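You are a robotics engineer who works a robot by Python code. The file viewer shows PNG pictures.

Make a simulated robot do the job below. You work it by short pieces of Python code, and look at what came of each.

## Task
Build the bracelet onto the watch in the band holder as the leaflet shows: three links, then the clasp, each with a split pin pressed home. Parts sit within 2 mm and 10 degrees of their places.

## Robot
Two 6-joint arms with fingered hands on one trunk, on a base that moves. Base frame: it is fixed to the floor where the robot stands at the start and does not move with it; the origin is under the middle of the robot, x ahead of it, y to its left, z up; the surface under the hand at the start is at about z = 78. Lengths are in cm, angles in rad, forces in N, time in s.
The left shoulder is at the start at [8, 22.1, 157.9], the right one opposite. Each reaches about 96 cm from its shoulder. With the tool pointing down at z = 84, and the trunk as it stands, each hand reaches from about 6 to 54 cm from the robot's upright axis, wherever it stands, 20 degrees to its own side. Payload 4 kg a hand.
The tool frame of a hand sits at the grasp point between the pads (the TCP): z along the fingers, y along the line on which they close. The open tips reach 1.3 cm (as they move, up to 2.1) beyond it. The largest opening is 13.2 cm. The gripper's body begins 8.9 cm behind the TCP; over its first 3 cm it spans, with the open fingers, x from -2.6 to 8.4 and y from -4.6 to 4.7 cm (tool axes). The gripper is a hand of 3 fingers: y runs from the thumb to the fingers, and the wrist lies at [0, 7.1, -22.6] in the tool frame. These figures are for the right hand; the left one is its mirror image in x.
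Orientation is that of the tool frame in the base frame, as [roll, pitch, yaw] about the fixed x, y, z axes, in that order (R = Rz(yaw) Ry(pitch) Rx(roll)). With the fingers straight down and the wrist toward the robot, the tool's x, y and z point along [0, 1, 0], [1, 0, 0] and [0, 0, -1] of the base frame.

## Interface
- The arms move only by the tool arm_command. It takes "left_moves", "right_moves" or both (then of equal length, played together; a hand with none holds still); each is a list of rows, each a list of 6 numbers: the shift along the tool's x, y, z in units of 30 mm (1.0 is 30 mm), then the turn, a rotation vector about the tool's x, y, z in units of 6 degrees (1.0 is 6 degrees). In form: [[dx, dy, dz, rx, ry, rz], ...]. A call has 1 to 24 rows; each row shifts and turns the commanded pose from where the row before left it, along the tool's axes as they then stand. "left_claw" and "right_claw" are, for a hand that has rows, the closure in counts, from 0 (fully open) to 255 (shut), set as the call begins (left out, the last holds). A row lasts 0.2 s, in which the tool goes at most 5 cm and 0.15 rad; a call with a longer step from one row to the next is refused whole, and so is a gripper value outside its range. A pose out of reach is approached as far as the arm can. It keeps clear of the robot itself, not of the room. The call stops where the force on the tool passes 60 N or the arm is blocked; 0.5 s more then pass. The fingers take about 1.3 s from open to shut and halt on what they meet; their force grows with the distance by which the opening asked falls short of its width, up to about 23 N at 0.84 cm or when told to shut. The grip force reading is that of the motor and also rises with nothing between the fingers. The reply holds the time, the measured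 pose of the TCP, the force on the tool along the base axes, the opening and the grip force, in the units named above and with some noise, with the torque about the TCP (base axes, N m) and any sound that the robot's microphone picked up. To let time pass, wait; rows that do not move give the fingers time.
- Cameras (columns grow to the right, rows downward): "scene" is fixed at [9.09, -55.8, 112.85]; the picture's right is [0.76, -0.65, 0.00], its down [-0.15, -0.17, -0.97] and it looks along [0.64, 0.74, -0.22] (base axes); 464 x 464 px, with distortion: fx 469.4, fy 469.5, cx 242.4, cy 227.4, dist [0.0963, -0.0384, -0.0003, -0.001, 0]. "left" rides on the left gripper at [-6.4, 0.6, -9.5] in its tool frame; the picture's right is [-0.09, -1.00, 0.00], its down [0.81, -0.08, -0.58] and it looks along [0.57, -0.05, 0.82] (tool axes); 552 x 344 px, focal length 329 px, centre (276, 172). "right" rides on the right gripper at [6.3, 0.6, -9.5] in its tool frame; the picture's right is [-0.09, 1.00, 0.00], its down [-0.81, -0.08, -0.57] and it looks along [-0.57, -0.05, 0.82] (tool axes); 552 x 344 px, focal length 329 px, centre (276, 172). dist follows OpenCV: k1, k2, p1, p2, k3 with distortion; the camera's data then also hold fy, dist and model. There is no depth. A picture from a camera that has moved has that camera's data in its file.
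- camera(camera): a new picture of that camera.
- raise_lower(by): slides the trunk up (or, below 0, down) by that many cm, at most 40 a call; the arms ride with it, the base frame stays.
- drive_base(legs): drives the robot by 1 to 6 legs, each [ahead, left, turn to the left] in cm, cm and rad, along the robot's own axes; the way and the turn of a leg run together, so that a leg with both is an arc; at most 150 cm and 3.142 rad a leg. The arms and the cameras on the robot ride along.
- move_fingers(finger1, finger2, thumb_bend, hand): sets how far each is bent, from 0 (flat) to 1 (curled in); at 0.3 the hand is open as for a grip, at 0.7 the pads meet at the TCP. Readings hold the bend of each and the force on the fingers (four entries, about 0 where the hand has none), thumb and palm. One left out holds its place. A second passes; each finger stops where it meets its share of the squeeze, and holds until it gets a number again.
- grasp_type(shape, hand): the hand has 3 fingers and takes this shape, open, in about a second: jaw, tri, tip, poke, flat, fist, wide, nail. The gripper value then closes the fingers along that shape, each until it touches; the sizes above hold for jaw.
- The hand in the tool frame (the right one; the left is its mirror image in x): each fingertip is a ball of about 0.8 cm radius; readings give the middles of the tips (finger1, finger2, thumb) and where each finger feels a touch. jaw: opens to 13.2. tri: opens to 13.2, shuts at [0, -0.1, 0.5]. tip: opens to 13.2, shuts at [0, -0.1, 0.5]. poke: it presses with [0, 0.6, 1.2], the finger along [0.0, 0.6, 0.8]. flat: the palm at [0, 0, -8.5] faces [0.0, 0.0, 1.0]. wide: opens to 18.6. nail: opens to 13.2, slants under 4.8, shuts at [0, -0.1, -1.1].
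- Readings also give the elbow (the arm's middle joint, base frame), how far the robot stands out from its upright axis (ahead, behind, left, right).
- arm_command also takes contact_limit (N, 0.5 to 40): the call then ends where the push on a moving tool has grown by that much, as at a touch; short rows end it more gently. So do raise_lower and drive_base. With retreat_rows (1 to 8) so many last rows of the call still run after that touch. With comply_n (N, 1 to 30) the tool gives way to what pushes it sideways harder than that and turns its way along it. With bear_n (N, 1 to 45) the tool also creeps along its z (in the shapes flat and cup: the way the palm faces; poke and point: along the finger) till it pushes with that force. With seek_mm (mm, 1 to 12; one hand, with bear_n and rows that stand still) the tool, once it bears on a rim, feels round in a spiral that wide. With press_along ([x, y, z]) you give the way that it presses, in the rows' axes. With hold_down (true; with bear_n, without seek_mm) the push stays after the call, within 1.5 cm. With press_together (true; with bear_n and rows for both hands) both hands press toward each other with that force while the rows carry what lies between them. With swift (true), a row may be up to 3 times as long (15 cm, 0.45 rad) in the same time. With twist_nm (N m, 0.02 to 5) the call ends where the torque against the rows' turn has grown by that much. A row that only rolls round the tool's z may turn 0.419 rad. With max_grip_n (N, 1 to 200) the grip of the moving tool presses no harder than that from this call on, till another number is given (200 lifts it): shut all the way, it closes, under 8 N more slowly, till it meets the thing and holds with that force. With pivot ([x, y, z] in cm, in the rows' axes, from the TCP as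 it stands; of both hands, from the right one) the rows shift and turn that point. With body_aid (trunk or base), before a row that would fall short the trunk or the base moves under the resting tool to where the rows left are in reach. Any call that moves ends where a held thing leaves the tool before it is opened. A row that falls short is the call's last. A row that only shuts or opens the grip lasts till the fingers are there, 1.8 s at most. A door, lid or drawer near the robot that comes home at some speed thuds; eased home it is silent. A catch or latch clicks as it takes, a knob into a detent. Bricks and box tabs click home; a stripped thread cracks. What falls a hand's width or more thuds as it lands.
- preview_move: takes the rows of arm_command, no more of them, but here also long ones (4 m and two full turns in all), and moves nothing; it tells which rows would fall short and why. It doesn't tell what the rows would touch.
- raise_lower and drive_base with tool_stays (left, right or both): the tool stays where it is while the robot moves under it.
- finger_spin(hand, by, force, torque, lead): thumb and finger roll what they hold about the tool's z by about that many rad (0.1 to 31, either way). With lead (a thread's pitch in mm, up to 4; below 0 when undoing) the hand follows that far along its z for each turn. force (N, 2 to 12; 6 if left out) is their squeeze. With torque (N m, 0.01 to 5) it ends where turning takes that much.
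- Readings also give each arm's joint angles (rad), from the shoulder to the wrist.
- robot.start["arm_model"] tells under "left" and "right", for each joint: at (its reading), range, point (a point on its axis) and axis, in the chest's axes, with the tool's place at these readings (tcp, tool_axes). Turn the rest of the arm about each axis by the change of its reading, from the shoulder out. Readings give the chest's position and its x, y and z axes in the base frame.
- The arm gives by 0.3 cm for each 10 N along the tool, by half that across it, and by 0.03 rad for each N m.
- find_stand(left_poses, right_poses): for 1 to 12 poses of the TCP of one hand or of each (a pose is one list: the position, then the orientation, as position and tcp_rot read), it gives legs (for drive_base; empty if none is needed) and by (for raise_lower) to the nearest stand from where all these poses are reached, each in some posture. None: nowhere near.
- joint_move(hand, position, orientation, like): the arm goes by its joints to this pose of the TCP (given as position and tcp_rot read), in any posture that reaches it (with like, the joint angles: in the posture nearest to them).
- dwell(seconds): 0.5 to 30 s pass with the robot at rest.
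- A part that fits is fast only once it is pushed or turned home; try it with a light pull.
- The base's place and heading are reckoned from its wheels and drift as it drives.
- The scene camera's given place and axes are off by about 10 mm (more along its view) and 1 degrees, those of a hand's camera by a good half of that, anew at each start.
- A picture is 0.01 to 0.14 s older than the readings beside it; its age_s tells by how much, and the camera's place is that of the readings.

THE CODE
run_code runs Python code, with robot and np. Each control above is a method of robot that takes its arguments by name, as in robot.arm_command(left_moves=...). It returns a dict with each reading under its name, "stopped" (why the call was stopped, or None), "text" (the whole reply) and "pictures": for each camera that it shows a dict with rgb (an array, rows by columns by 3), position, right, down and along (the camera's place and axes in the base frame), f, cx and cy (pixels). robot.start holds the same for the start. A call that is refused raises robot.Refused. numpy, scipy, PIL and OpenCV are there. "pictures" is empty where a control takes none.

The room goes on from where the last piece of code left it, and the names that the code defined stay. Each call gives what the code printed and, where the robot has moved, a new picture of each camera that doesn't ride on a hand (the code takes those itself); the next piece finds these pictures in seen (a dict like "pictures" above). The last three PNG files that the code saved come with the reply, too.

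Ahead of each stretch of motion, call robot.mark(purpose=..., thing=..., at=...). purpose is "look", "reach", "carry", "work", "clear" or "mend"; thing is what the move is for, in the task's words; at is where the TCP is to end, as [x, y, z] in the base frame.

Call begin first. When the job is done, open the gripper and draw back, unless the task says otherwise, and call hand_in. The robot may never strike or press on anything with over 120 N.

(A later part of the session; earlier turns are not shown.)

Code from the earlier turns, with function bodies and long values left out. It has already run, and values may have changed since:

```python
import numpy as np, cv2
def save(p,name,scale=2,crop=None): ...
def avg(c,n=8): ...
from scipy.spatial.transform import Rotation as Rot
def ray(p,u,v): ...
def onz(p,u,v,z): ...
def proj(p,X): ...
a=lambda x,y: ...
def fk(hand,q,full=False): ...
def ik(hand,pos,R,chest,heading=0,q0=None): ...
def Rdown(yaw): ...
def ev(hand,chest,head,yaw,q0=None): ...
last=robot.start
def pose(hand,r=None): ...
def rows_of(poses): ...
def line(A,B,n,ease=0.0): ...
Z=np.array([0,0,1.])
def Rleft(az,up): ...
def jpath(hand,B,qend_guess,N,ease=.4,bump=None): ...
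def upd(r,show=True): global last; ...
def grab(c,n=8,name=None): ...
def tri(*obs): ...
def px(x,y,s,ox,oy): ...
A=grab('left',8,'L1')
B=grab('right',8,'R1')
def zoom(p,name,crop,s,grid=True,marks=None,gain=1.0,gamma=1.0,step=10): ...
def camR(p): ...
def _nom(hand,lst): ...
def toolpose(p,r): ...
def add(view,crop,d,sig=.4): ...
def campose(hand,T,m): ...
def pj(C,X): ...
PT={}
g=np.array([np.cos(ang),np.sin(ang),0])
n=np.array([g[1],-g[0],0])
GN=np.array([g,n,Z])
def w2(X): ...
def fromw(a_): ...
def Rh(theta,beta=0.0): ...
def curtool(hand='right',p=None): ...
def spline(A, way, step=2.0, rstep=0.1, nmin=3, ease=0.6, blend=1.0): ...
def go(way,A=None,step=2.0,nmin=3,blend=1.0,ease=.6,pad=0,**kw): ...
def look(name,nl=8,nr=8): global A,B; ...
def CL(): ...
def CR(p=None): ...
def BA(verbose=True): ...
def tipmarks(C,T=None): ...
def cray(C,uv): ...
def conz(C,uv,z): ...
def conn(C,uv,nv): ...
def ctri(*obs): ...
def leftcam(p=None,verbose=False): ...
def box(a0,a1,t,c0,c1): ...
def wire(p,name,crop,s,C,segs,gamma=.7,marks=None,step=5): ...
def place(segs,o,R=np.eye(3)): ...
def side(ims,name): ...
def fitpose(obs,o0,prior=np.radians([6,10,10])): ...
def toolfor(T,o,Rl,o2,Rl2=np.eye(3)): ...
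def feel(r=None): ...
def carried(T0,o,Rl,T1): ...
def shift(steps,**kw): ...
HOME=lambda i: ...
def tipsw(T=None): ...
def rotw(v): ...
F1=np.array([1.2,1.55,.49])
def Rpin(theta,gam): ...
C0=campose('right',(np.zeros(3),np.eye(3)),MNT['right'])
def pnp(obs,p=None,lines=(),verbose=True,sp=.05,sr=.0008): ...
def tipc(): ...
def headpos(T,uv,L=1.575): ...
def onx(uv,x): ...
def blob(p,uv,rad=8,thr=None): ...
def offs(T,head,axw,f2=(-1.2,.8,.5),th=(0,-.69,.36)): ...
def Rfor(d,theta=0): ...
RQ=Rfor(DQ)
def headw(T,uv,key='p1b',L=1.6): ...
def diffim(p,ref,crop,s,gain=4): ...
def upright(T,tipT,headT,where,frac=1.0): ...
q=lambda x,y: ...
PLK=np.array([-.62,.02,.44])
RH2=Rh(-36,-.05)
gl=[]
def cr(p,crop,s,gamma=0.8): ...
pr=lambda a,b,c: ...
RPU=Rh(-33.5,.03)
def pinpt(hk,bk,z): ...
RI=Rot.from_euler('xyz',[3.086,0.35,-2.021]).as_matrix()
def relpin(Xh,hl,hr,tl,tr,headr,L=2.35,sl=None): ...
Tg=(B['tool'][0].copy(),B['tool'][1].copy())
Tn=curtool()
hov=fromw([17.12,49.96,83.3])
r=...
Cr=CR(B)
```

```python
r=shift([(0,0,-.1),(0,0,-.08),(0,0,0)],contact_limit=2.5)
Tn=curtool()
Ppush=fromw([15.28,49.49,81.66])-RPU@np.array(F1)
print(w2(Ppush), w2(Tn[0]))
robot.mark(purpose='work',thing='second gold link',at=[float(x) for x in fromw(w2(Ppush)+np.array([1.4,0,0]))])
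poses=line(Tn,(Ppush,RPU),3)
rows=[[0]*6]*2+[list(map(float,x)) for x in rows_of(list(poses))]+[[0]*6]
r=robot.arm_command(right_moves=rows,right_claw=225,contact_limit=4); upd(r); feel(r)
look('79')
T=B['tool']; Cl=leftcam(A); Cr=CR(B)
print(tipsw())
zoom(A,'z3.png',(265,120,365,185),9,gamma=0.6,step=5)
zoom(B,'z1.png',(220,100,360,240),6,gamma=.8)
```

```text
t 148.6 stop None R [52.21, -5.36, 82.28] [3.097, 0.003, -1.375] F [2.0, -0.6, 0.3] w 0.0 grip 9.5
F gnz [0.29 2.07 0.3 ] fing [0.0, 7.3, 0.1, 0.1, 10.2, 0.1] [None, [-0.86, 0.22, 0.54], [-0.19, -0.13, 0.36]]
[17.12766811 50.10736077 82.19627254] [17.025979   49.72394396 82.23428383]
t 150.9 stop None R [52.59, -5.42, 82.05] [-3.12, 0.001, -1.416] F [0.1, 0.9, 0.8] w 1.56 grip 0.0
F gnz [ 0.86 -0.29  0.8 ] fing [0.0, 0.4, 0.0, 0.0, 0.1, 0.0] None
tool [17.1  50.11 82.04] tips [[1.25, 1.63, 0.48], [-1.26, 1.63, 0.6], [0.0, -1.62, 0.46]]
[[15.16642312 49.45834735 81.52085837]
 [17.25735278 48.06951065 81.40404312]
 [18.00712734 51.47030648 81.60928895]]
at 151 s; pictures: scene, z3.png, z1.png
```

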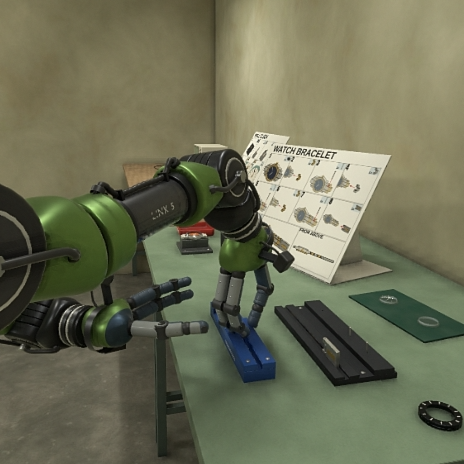

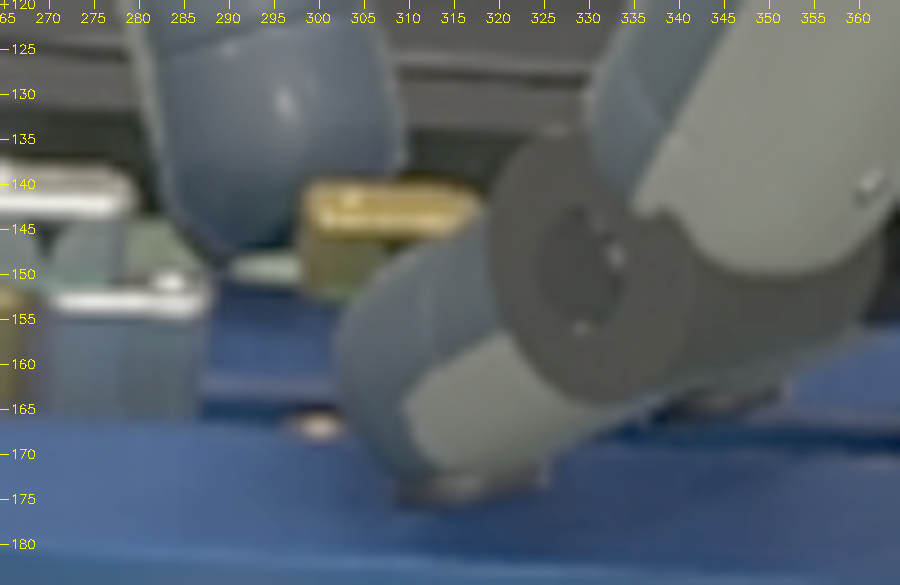

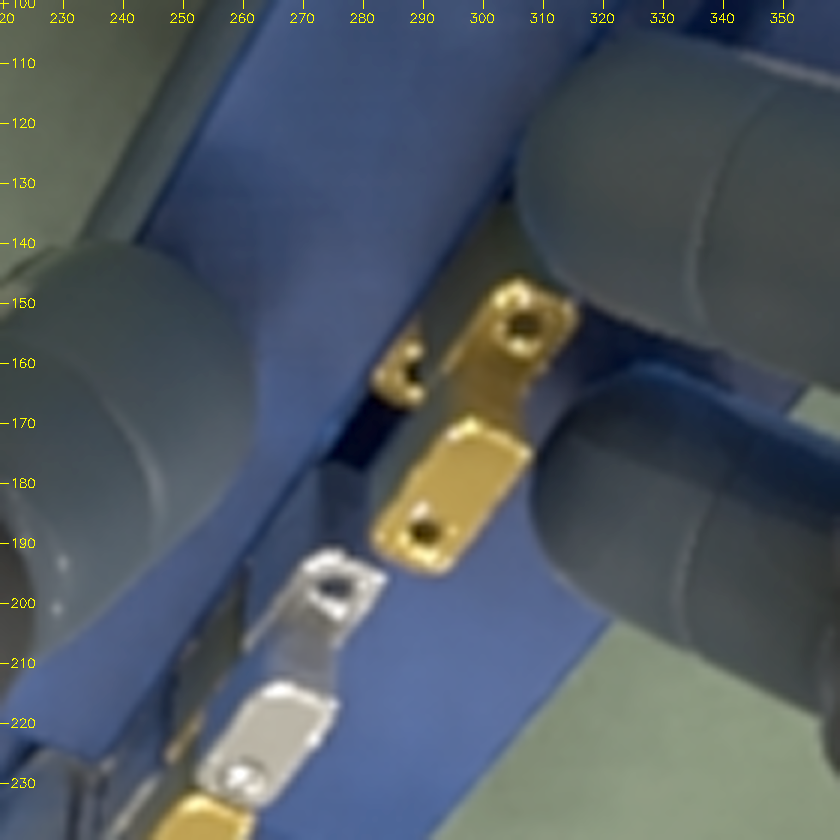

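```python
r=shift([(.1,.02,.16),(.25,0,0.02),(.3,0,0),(.25,0,0),(.25,0,0),(.2,0,0),(.15,0,0),(0,0,0),(0,0,0)],contact_limit=3)
look('80')
T=B['tool']; Cl=leftcam(A); Cr=CR(B)
print(tipsw())
zoom(A,'z3.png',(250,120,340,185),10,gamma=0.6,step=5)
zoom(B,'z1.png',(250,120,340,230),8,gamma=0.8)
```

```text
t 152.8 stop None R [53.33, -4.11, 82.16] [-3.12, 0.001, -1.416] F [0.5, 0.2, 0.5] w 1.67 grip 0.1
F gnz [-0.3  -0.35  0.14] fing [0.6, 0.0, 0.0, 0.1, 0.1, 0.0] [[0.55, 1.24, 0.85], None, None]
tool [18.59 50.23 82.11] tips [[1.25, 1.63, 0.48], [-1.15, 1.46, 0.43], [0.0, -1.62, 0.46]]
[[16.6480591  49.57472712 81.59453604]
 [18.74081219 48.38778498 81.64887621]
 [19.48666652 51.58973392 81.68088144]]
at 153 s; pictures: scene, z3.png, z1.png
```

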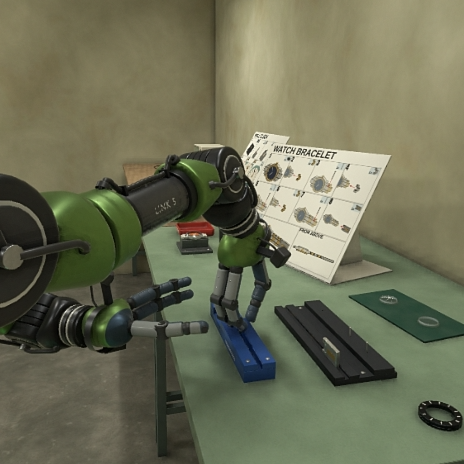

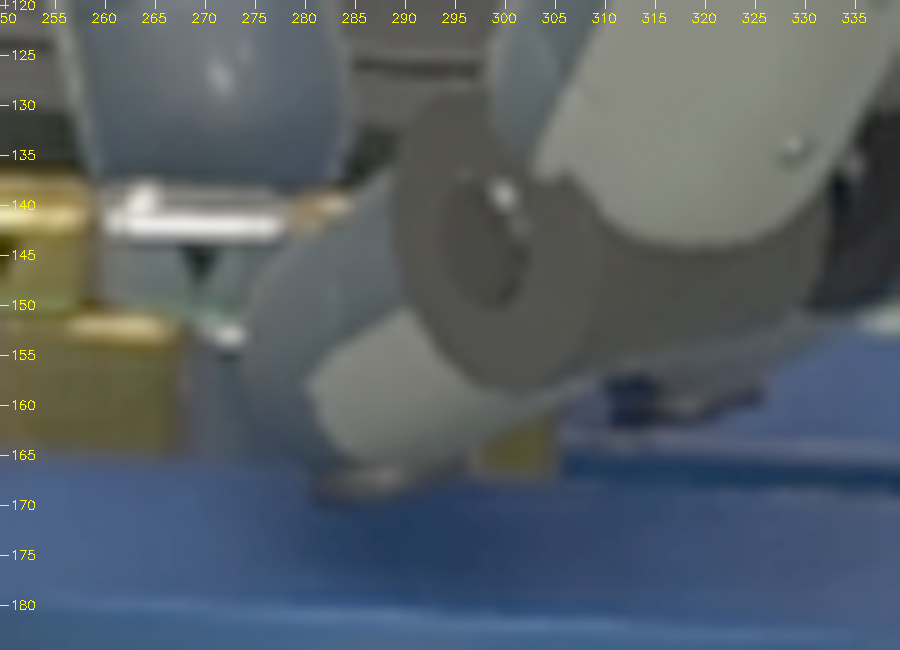

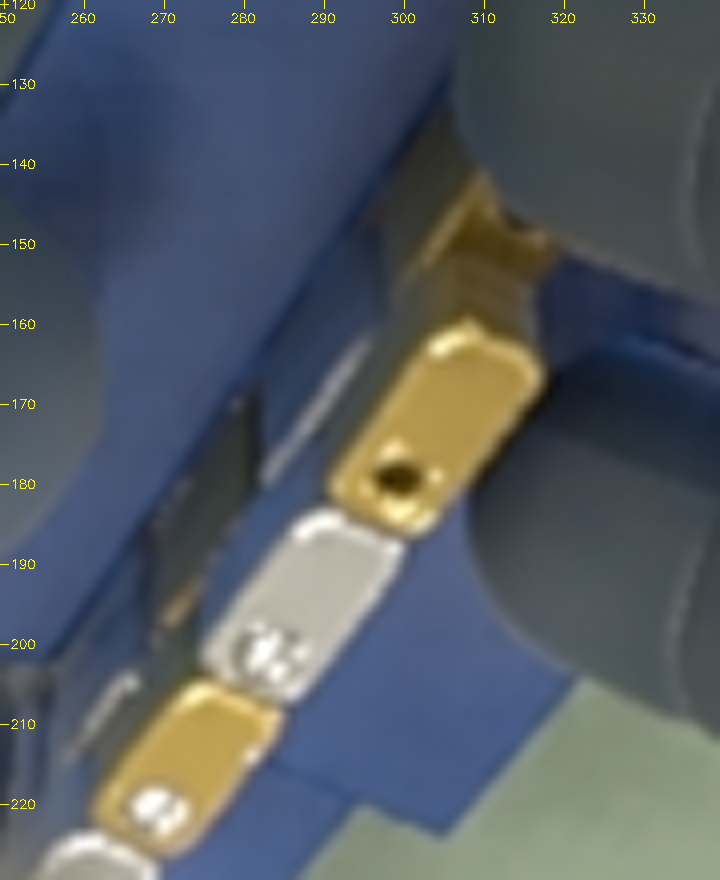

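```python
a_=conz(Cr,(283.3,201.5),82.04); b_=conz(Cr,(299.2,179.2),82.04); print(w2(a_),w2(b_),np.linalg.norm(a_-b_))
PT['p3b']=fromw([13.64,66.03,79.62]); PT['p3']=fromw([13.713,65.888,81.2])
PQ3=np.array([-.60,.44,.318])
Tn=curtool()
tgt=pinpt('p3','p3b',80.72)-RQ@PQ3
hov=tgt+1.9*Z
way=[(Tn[0]-0.3*g+0.5*Z,Tn[1]),(Tn[0]-0.4*g+2.4*Z,Tn[1]),(hov+0.9*Z-1.5*n,RQ),(hov,RQ)]
robot.mark(purpose='reach',thing='split pin (third)',at=[float(x) for x in tgt])
r=go(way,A=Tn,step=1.8,blend=0.6)
r=robot.move_fingers(hand='right',finger1=.57,finger2=.66,thumb_bend=.748); upd(r)
look('81',nl=2)
T=B['tool']; Cr=CR(B)
for k in ['p3','p3b','p2b','p1b','p4','lbL','lfL']:
    print(k, np.round(pj(Cr,PT[k]),1))
print(tipsw())
zoom(B,'z1.png',(220,0,400,300),3.4,gamma=0.7)
zoom(B,'z2.png',(280,110,315,160),18,gamma=0.6,step=5)
print(blob(B,pj(Cr,PT['p4']),12))
```

```text
[20.03649105 49.5213907  82.04      ] [18.84080687 49.54301518 82.04      ] 1.1958797133531314
t 155.5 stop None R [65.86, -15.85, 83.05] [3.127, 0.24, -2.001] F [-1.1, -0.1, 0.2] w 1.67 grip 0.0
t 156.7 stop None R [65.85, -15.86, 83.03] [3.128, 0.238, -2.001] F [0.2, 0.0, -0.1] w 2.02 grip 0.1
tool [13.23 66.47 83.16] tips [[1.21, 3.03, 0.5], [-1.15, 1.46, 0.43], [-0.08, -0.28, 0.2]]
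p3 [298.5 137.7]
p3b [292.2 111.4]
p2b [296.3 185. ]
p1b [298.4 232.4]
p4 [297.6   7.7]
lbL [280.2 264. ]
lfL [319.5 261.4]
[[12.15691567 63.43190398 82.43157831]
 [14.44095078 64.9997965  83.03514824]
 [13.35466903 66.74413902 82.98356198]]
Traceback (most recent call last):
  File "code143", line 18, in <module>
    print(blob(B,pj(Cr,PT['p4']),12))
          ~~~~^^^^^^^^^^^^^^^^^^^^^^
  File "code47", line 7, in blob
    im=cv2.resize(p['rgb'][y0:y0+2*rad+1,x0:x0+2*rad+1].astype(np.float32),None,fx=8,fy=8,interpolation=cv2.INTER_CUBIC)
cv2.error: OpenCV(4.12.0) /io/opencv/modules/imgproc/src/resize.cpp:4208: error: (-215:Assertion failed) !ssize.empty() in function 'resize'
at 157 s; pictures: scene, z1.png, z2.png
```

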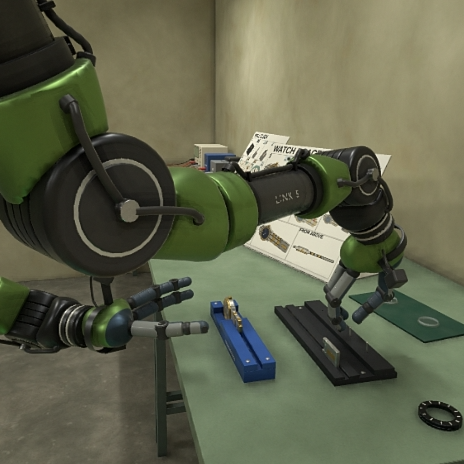

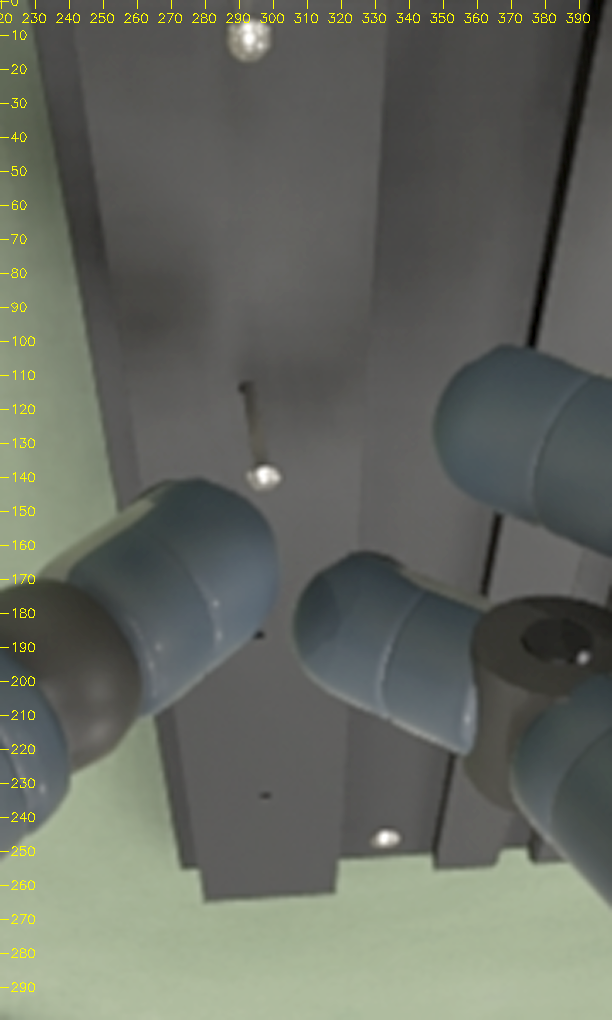

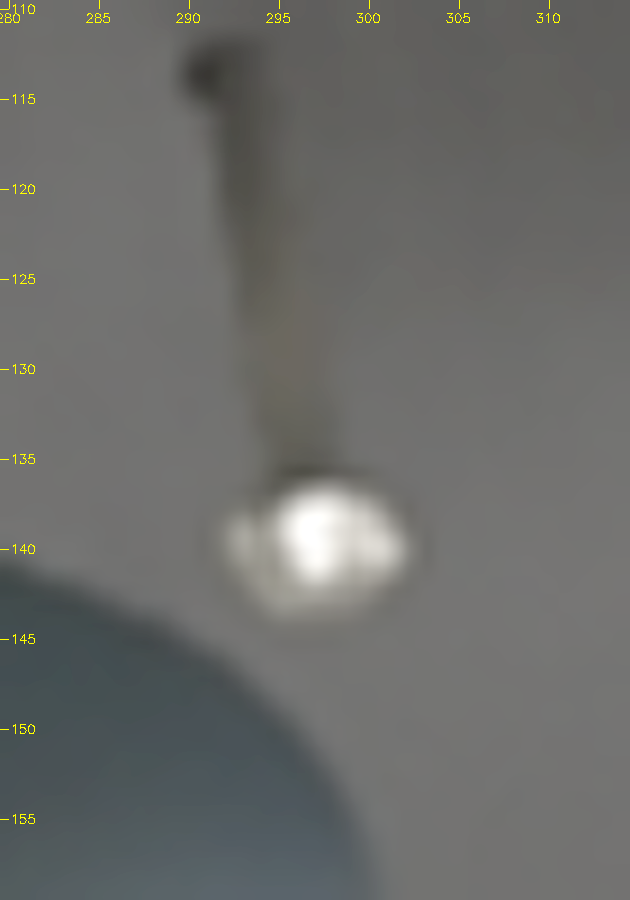

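```python
pnp([('p3b',(292.1,113.3)),('p2b',(295.6,186.3)),('p1b',(297.7,233.5)),('lbL',(279.5,264.8)),('lfL',(318.6,262.3)),('p3',(297.1,139.8))])
T=B['tool']; Cr=CR(B); print(w2(T[0]))
hd,ax=headw(T,(297.1,139.8),'p3b'); print(w2(hd),GN@ax,'p4',w2(conz(Cr,(292.8,11.2),81.2)))
PT['p4']=conz(Cr,(292.8,11.2),81.2); PT['p3']=conz(Cr,(297.1,139.8),81.2)
tgt=pinpt('p3','p3b',80.72)-T[1]@PQ3
d=w2(tgt)-w2(T[0]); print(w2(tgt),d,'head px at grip',pj(C0,T[1].T@(PT['p3']-tgt)))
dz=d[2]+.16
r=shift([(d[0]*.7,d[1]+.03,dz*.2),(d[0]*.3,0,dz*.3),(0,0,dz*.22),(0,0,dz*.16),(0,0,dz*.12),(0,0,0),(0,0,0)],contact_limit=2)
look('82',nl=1)
T=B['tool']; Cr=CR(B)
for k in ['p3','p3b','p2b','p1b','p4','lbL','lfL']:
    print(k, np.round(pj(Cr,PT[k]),1))
print(blob(B,pj(Cr,PT['p4']),12))
zoom(B,'z1.png',(255,135,345,300),6,gamma=0.7)
```

```text
pnp shift [-0.068 -0.042 -0.037] res px [-0.7 -0.  -0.   0.1  0.  -0.   0.1  0.   0.3  0.   0.5 -0.2]
[13.16098127 66.42520353 83.1253512 ]
[13.70706207 65.9094457  81.21404182] [-0.0419138   0.07534644 -0.99627614] p4 [ 8.70930114 65.8924359  81.2       ]
[13.04010431 66.39094836 80.88180786] [-0.12087696 -0.03425517 -2.24354334] head px at grip [301.06570011 185.68158364]
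t 158.3 stop None R [65.52, -16.01, 80.94] [3.128, 0.238, -2.001] F [0.0, -0.3, -0.3] w 2.12 grip 0.0
F gnz [ 0.11 -0.09  0.67] fing [0.1, 0.0, 0.1, 0.0, 0.1, 0.1] None
tool [12.99 66.33 80.92] tips [[1.2, 3.0, 0.51], [-1.15, 1.46, 0.43], [-0.08, -0.28, 0.2]]
p3 [299.4 185.8]
p3b [292.9 153. ]
p2b [297.1 222.7]
p1b [299.1 266.1]
p4 [295.5  57.8]
lbL [279.8 294.5]
lfL [321.3 292. ]
(array([297.61089213,  60.13526382]), array([13.375, 10.   ]))
at 158 s; pictures: scene, z1.png
```

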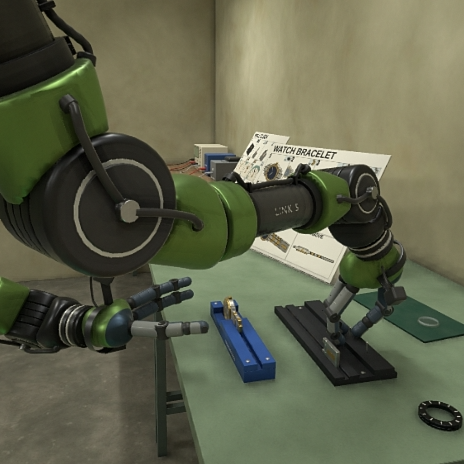

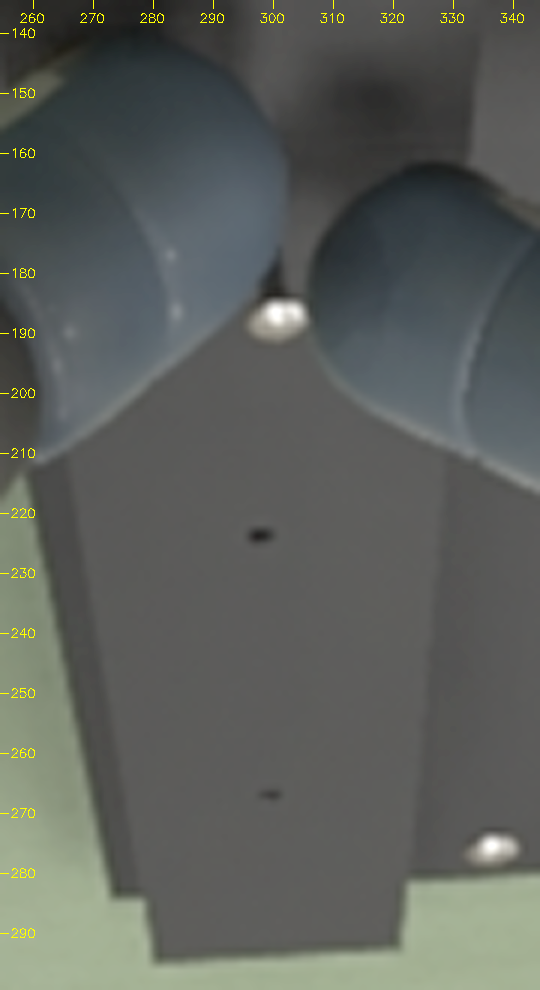

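```python
pnp([('p2b',(297.8,223.8)),('p1b',(299.5,266.9)),('lbL',(280.1,295.2)),('lfL',(321.4,292.8)),('p4',(297.6,60.2))])
T=B['tool']; Cr=CR(B); print(w2(T[0]))
hd,ax=headw(T,(300.8,187.7),'p3b'); print(w2(hd),GN@ax)
ht=T[1].T@(hd-T[0]); at=T[1].T@ax
print('head tool',ht, 'axis',at,'pinch', ht+at*.48)
print(pj(Cr,PT['p3']))
```

```text
pnp shift [-0.047  0.038 -0.035] res px [ 0.  -0.   0.2  0.1  0.1  0.   0.3 -0.1 -0.3 -0.1]
[12.94146239 66.37205855 80.8890506 ]
[13.73055469 65.90137874 81.21224886] [-0.05659668  0.08038829 -0.99515553]
head tool [-0.84415028  0.47057826 -0.12095318] axis [ 0.29017628 -0.0934631   0.95239822] pinch [-0.70486567  0.42571597  0.33619797]
[300.56106864 187.27294568]
at 158 s; pictures: none, as the robot has not moved
```

```python
r=shift([(.08,.01,0),(0,0,0),(0,0,0)],contact_limit=2.5)
look('83',nl=1)
T=B['tool']; Cr=CR(B)
print(blob(B,pj(Cr,PT['p4']),12))
zoom(B,'z1.png',(255,135,345,300),6,gamma=0.7)
zoom(B,'z2.png',(285,170,320,200),18,gamma=0.7,step=5)
```

```text
t 159.1 stop None R [65.52, -16.01, 80.93] [3.128, 0.238, -2.001] F [-0.2, -0.2, 0.4] w 2.12 grip 0.0
F gnz [ 0.06  0.36 -0.08] fing [0.0, 0.0, 0.0, 0.0, 0.1, 0.1] None
tool [12.98 66.33 80.92] tips [[1.2, 3.0, 0.51], [-1.15, 1.46, 0.43], [0.04, -0.3, 0.12]]
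(array([297.56083594,  60.51856891]), array([13.125, 10.   ]))
at 159 s; pictures: scene, z1.png, z2.png
```

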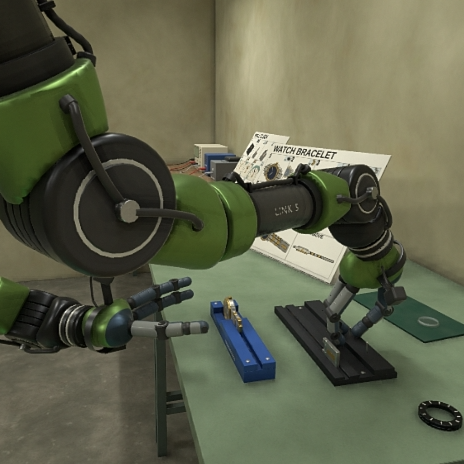

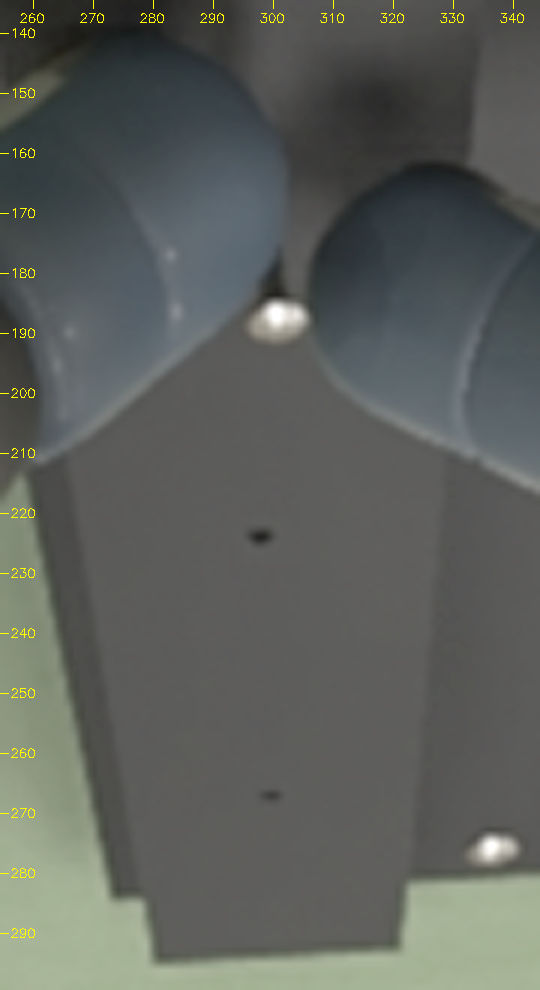

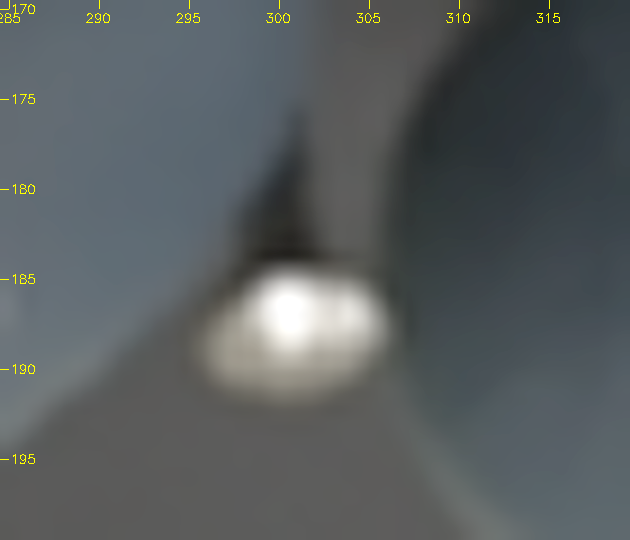

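```python
r=shift([(.07,.0,0),(0,0,0),(0,0,0)],contact_limit=2.5)
look('84',nl=1)
T=B['tool']; Cr=CR(B)
print(blob(B,pj(Cr,PT['p4']),12))
zoom(B,'z1.png',(255,135,345,300),6,gamma=0.7)
zoom(B,'z2.png',(285,170,320,200),18,gamma=0.7,step=5)
```

```text
t 159.9 stop None R [65.79, -15.95, 80.9] [3.128, 0.238, -2.001] F [-0.1, 0.5, 0.2] w 2.12 grip 0.1
F gnz [-0.13  0.2   0.09] fing [0.1, 0.0, 0.0, 0.1, 0.0, 0.0] None
tool [13.02 66.41 80.91] tips [[1.2, 3.0, 0.51], [-1.15, 1.46, 0.43], [0.05, -0.27, 0.16]]
(array([297.51262989,  55.8946349 ]), array([11.875, 10.25 ]))
at 160 s; pictures: scene, z1.png, z2.png
```

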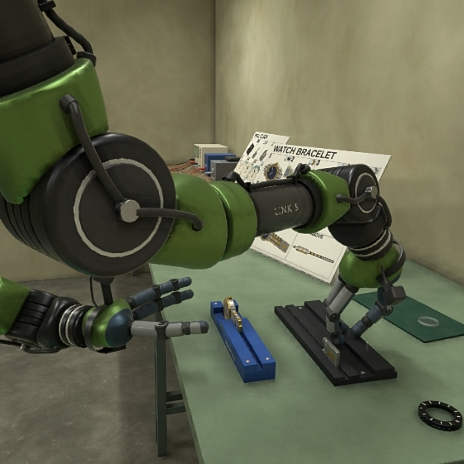

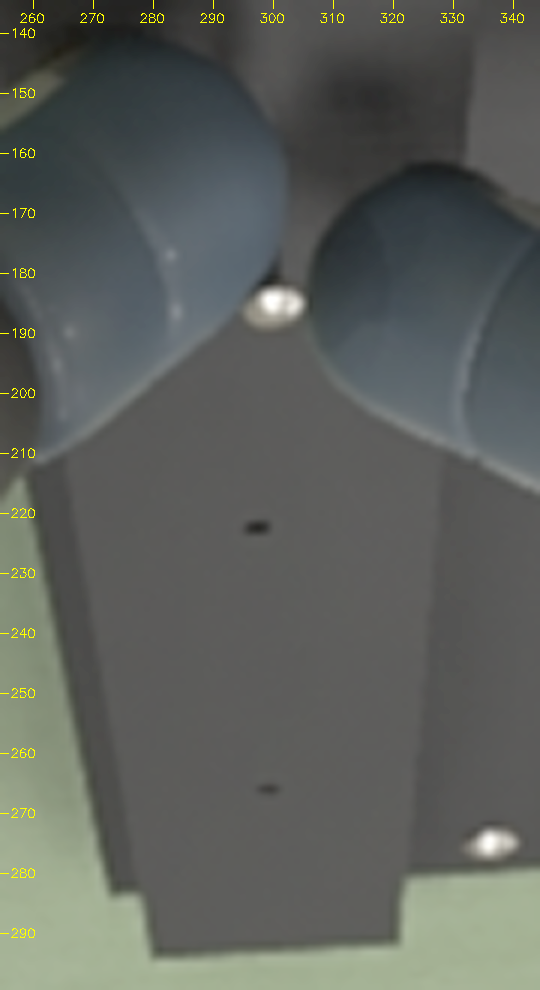

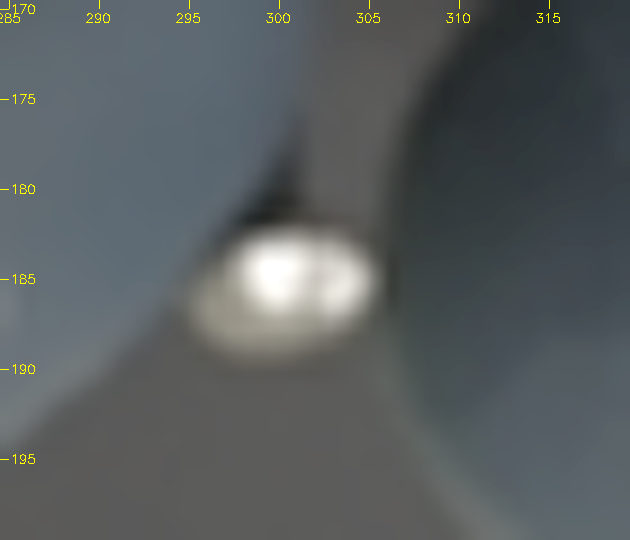

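```python
r=robot.move_fingers(hand='right',finger2=.699); upd(r); feel(r)
look('85',nl=1,nr=4)
zoom(B,'z2.png',(275,160,325,210),14,gamma=0.7,step=5)
print(r['right_bend'])
```

```text
t 160.8 stop None R [65.79, -15.95, 80.9] [3.128, 0.238, -2.001] F [-0.4, -0.3, -0.4] w 2.13 grip 0.3
F gnz [ 0.19 -0.11  0.05] fing [0.0, 0.4, 0.1, 0.0, 0.2, 0.0] None
tool [13.03 66.41 80.92] tips [[1.2, 3.0, 0.51], [-1.19, 0.98, 0.58], [0.05, -0.27, 0.16]]
[0.56, 0.69, 0.74]
at 161 s; pictures: scene, z2.png
```

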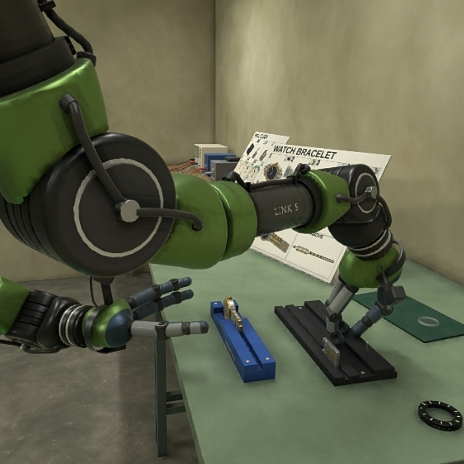

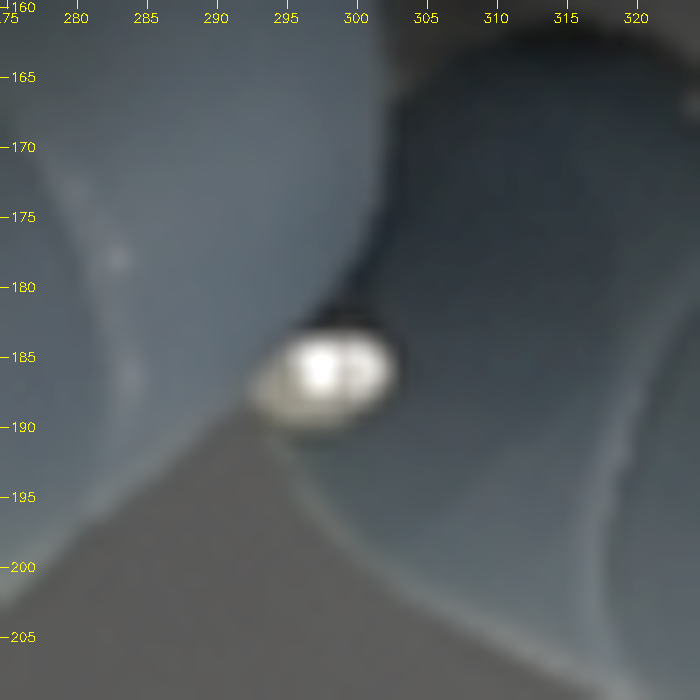

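```python
r=robot.move_fingers(hand='right',thumb_bend=.762); upd(r); feel(r)
look('86',nl=1,nr=4)
zoom(B,'z2.png',(275,160,325,210),14,gamma=0.7,step=5)
print(r['right_bend'])
```

```text
t 162.1 stop None R [65.79, -15.94, 80.9] [3.128, 0.238, -2.001] F [0.0, 0.9, -0.1] w 1.74 grip 1.4
F gnz [-0.16 -0.33  0.02] fing [0.1, 1.9, 0.0, 0.0, 1.7, 0.0] [None, [-0.71, 0.58, 0.33], [-0.51, 0.46, -0.01]]
tool [13.03 66.41 80.91] tips [[1.2, 3.0, 0.51], [-1.22, 0.96, 0.41], [0.0, 0.14, -0.06]]
[0.56, 0.69, 0.77]
at 162 s; pictures: scene, z2.png
```

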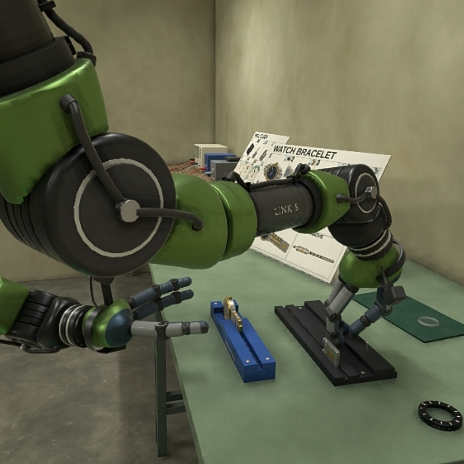

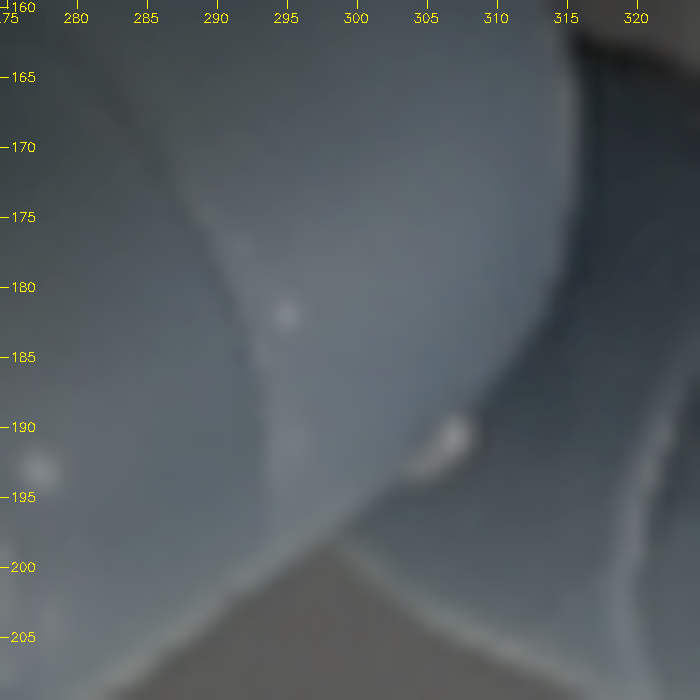

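```python
robot.mark(purpose='carry',thing='split pin (third)',at=[float(x) for x in fromw([18.25,49.85,83.2])])
r=shift([(.02,0,.2),(.02,0,.25),(0,0,0),(0,0,0)])
look('87',nl=4)
zoom(B,'z2.png',(265,125,335,210),10,gamma=0.6,step=5)
zoom(A,'z3.png',(295,70,365,120),12,gamma=0.6,step=5)
```

```text
t 162.9 stop None R [65.8, -15.83, 81.39] [3.128, 0.238, -2.001] F [-0.9, 0.3, 1.1] w 1.77 grip 1.5
F gnz [ 0.24 -0.41  0.46] fing [0.1, 2.0, 0.0, 0.0, 1.7, 0.1] [None, [-0.69, 0.57, 0.3], [-0.6, 0.46, 0.0]]
tool [13.2  66.43 81.35] tips [[1.2, 3.0, 0.51], [-1.22, 0.96, 0.41], [0.0, 0.14, -0.06]]
at 163 s; pictures: scene, z2.png, z3.png
```

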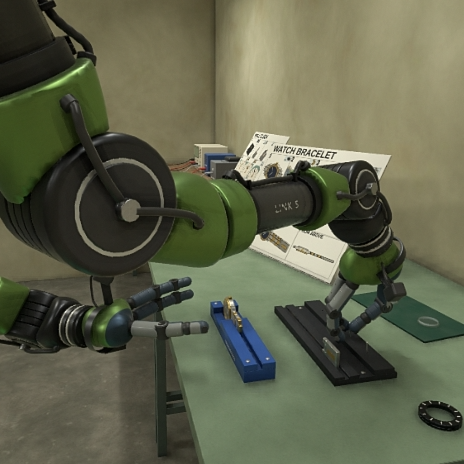

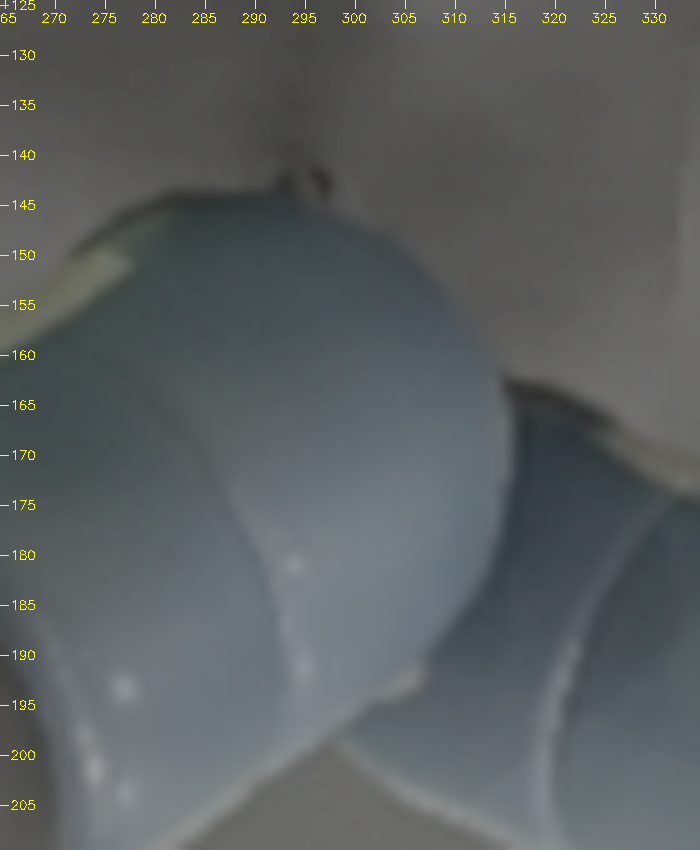

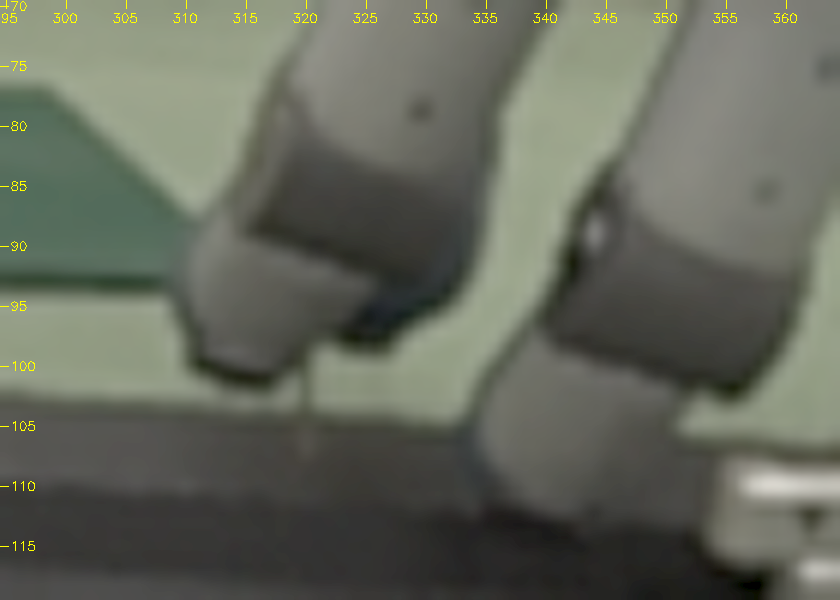

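```python
Tn=curtool()
hov=fromw([18.2,49.88,84.5])
way=[(Tn[0]+1.2*Z+.08*g,Tn[1]),(Tn[0]+3.2*Z+.3*g-0.8*n,Tn[1]),(hov+.6*Z+1.5*n-.3*g,RI),(hov,RI)]
r=go(way,A=Tn,step=1.4,blend=0.6,pad=2); feel(r)
look('88')
T=B['tool']; Cr=CR(B); Cl=leftcam(A)
print(pj(Cr,HOME(1)),pj(Cr,HOME(2)),pj(Cl,HOME(2)))
zoom(B,'z1.png',(270,110,330,210),9,gamma=0.7,step=5)
zoom(B,'z2.png',(280,118,310,153),22,gamma=0.8,step=5)
zoom(A,'z3.png',(265,100,310,150),18,gamma=0.7,step=5)
```

```text
t 166.4 stop None R [53.02, -4.41, 84.44] [3.086, 0.354, -2.022] F [-0.5, -0.5, 0.2] w 1.77 grip 1.3
F gnz [-0.13 -0.3  -0.33] fing [0.1, 1.9, 0.0, 0.0, 1.7, 0.1] [None, [-0.84, 0.57, 0.21], [-0.62, 0.49, 0.07]]
tool [18.24 50.03 84.47] tips [[1.2, 3.0, 0.51], [-1.22, 0.96, 0.41], [0.0, 0.14, -0.06]]
[294.92312977 143.17969443] [294.02857135 124.27170157] [285.53865976 141.09888243]
at 166 s; pictures: scene, z1.png, z2.png, z3.png
```

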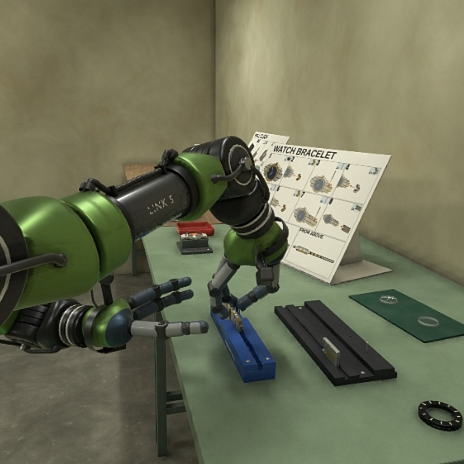

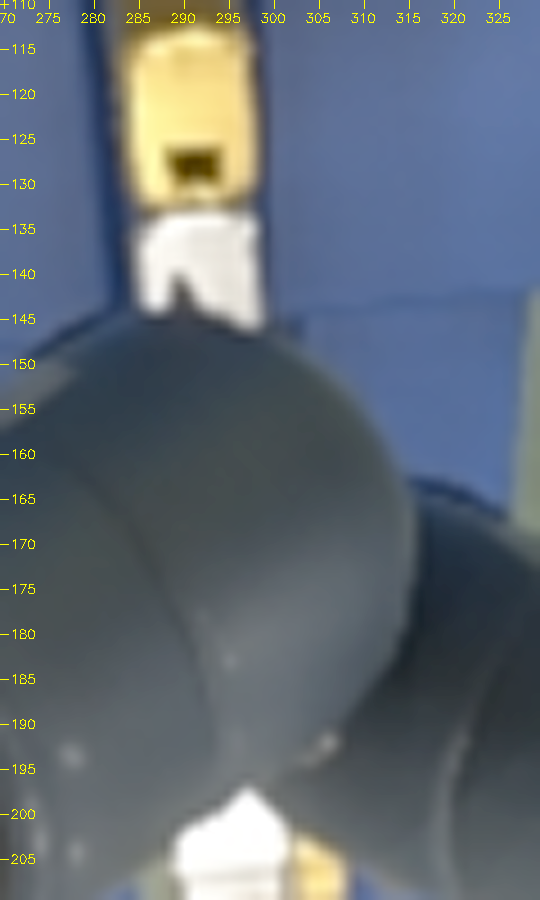

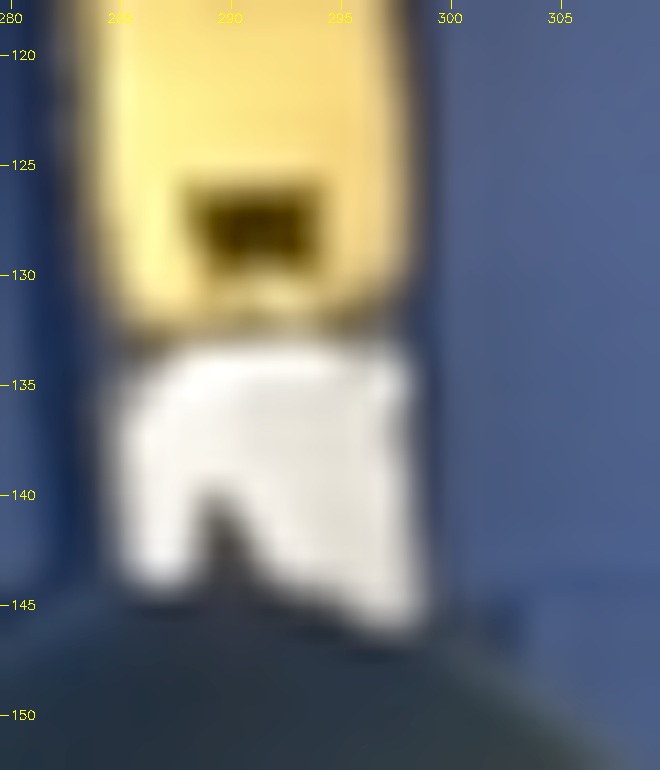

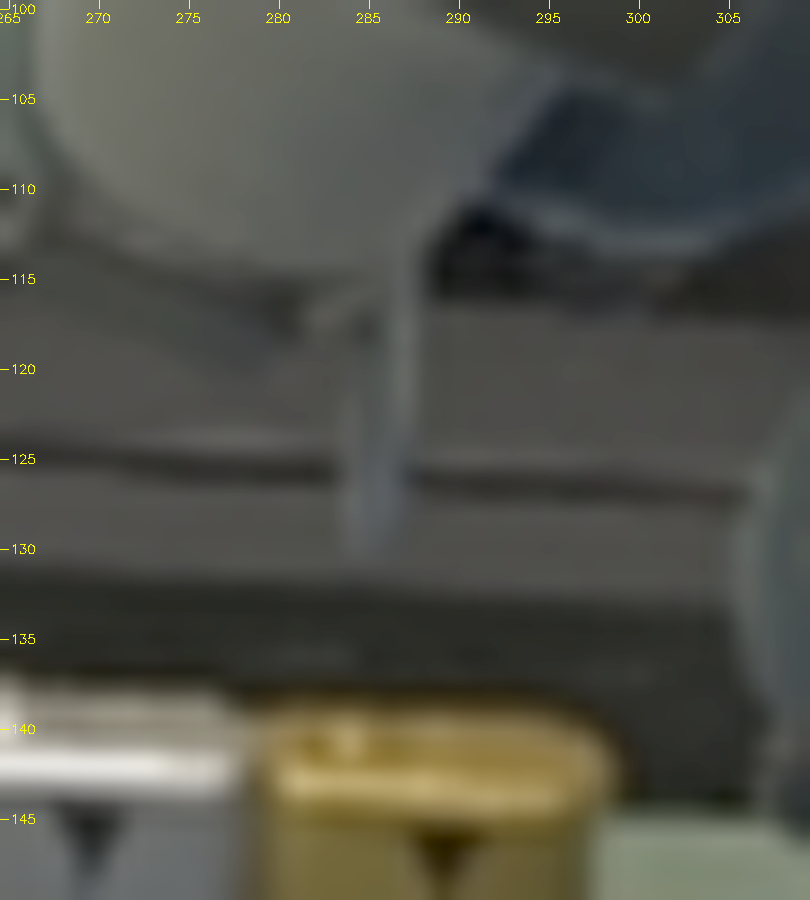

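```python
Xh=fromw([18.87,49.54,82.04])
tip,head=relpin(Xh,(283.6,140.7),(291.1,127.9),(284.9,130.3),(289.4,140.0),(302.3,192.0))
print('tool',T[1].T@(tip-T[0]),T[1].T@(head-T[0]))
```

```text
tri ([0.01, 0.01],)
bias [ 0.1 -0. ] [ 1.8 -1.6] tip-hole [-0.024  0.134  0.626] head-tip [ 0.18 -0.2   2.33] tilt g,n deg [ 4.5 -4.8]
left px of axis at .5,1.0 [284.9 122.3] [285.1 114.3] resid tip [-0.1 -0.2] [ 0.1 -0.3]
tool [0.06411854 0.26067687 1.91419787] [-0.91340416  0.58051364 -0.19920728]
at 166 s; pictures: none, as the robot has not moved
```

```python
a=Z+np.tan(np.radians(-4.0))*n+np.tan(np.radians(1.0))*g; a/=np.linalg.norm(a)
rv=np.cross(a,Z); Rr=Rot.from_rotvec(rv/np.linalg.norm(rv)*np.arcsin(np.linalg.norm(rv))).as_matrix()
tipt=T[1].T@(tip-T[0])
Rn=Rr@T[1]
Pn=Xh+.25*Z+.01*g-Rn@tipt
print(w2(Pn)-w2(T[0]))
poses=line(T,(Pn,Rn),3)
rows=[list(map(float,x)) for x in rows_of(list(poses))]+[[0]*6]*2
r=robot.arm_command(right_moves=rows,contact_limit=1.5); upd(r); feel(r)
look('89')
T=B['tool']; Cr=CR(B); Cl=leftcam(A)
zoom(B,'z2.png',(278,120,308,155),22,gamma=0.8,step=5)
zoom(A,'z3.png',(265,105,310,150),18,gamma=0.7,step=5)
```

```text
[ 0.00284726 -0.00980997 -0.41562016]
t 167.7 stop None R [52.98, -4.41, 84.07] [3.012, 0.369, -2.048] F [0.1, 0.3, 0.3] w 1.77 grip 1.7
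F gnz [-0.21 -0.2  -0.2 ] fing [0.0, 1.8, 0.0, 0.0, 1.7, 0.0] [None, [-0.8, 0.62, 0.16], [-0.69, 0.49, 0.13]]
tool [18.16 49.94 84.07] tips [[1.2, 3.0, 0.51], [-1.22, 0.96, 0.41], [0.0, 0.14, -0.06]]
at 168 s; pictures: scene, z2.png, z3.png
```

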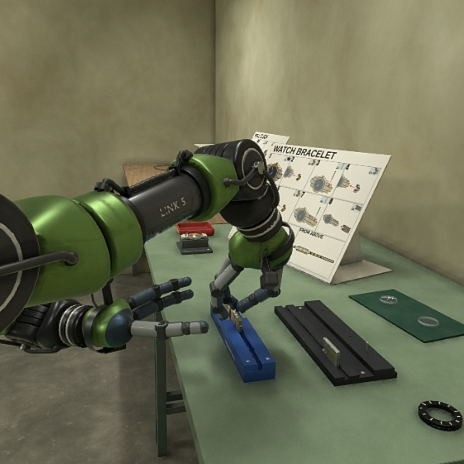

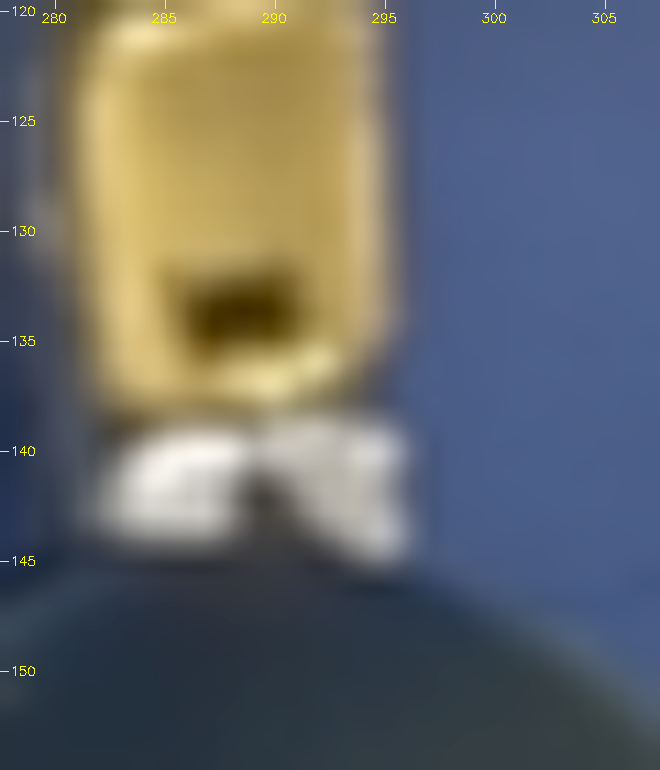

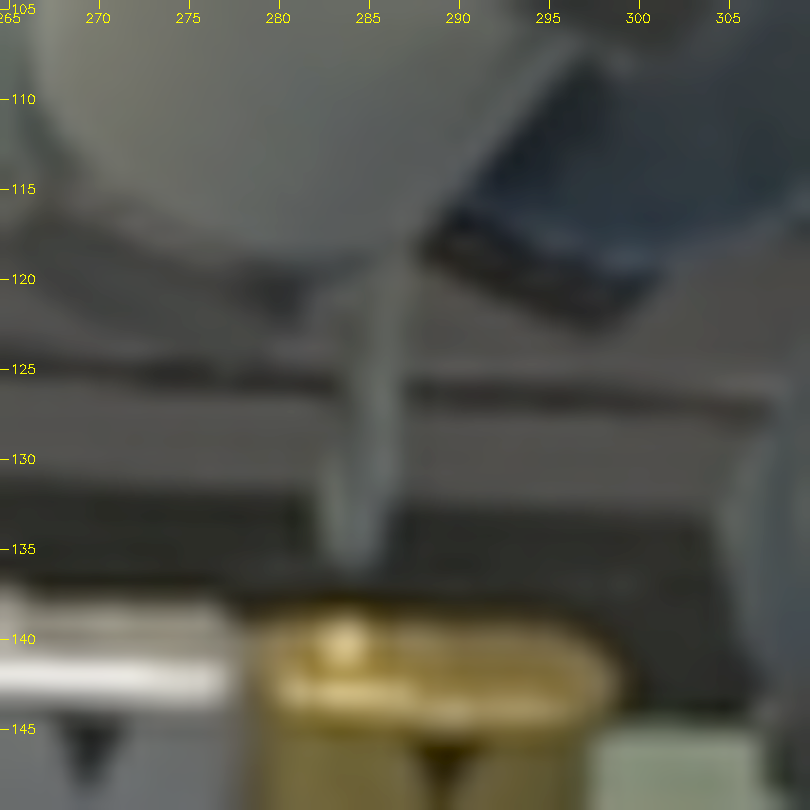

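```python
r=shift([(0,0,-.12)]*8+[(0,0,0)]*2,contact_limit=1.5)
look('90')
T=B['tool']; Cr=CR(B); Cl=leftcam(A)
zoom(B,'z1.png',(265,130,325,205),10,gamma=0.8,step=5)
zoom(A,'z2.png',(260,110,320,160),14,gamma=0.7,step=5)
```

```text
t 169.8 stop None R [52.78, -4.29, 82.98] [3.013, 0.368, -2.051] F [-0.3, 0.3, -0.3] w 1.77 grip 1.5
F gnz [0.05 0.01 0.18] fing [0.0, 1.7, 0.1, 0.0, 1.9, 0.1] [None, [-0.78, 0.64, 0.24], [-0.57, 0.41, 0.19]]
tool [18.23 49.73 83.07] tips [[1.2, 3.0, 0.51], [-1.22, 0.96, 0.41], [0.0, 0.14, -0.06]]
at 170 s; pictures: scene, z1.png, z2.png
```

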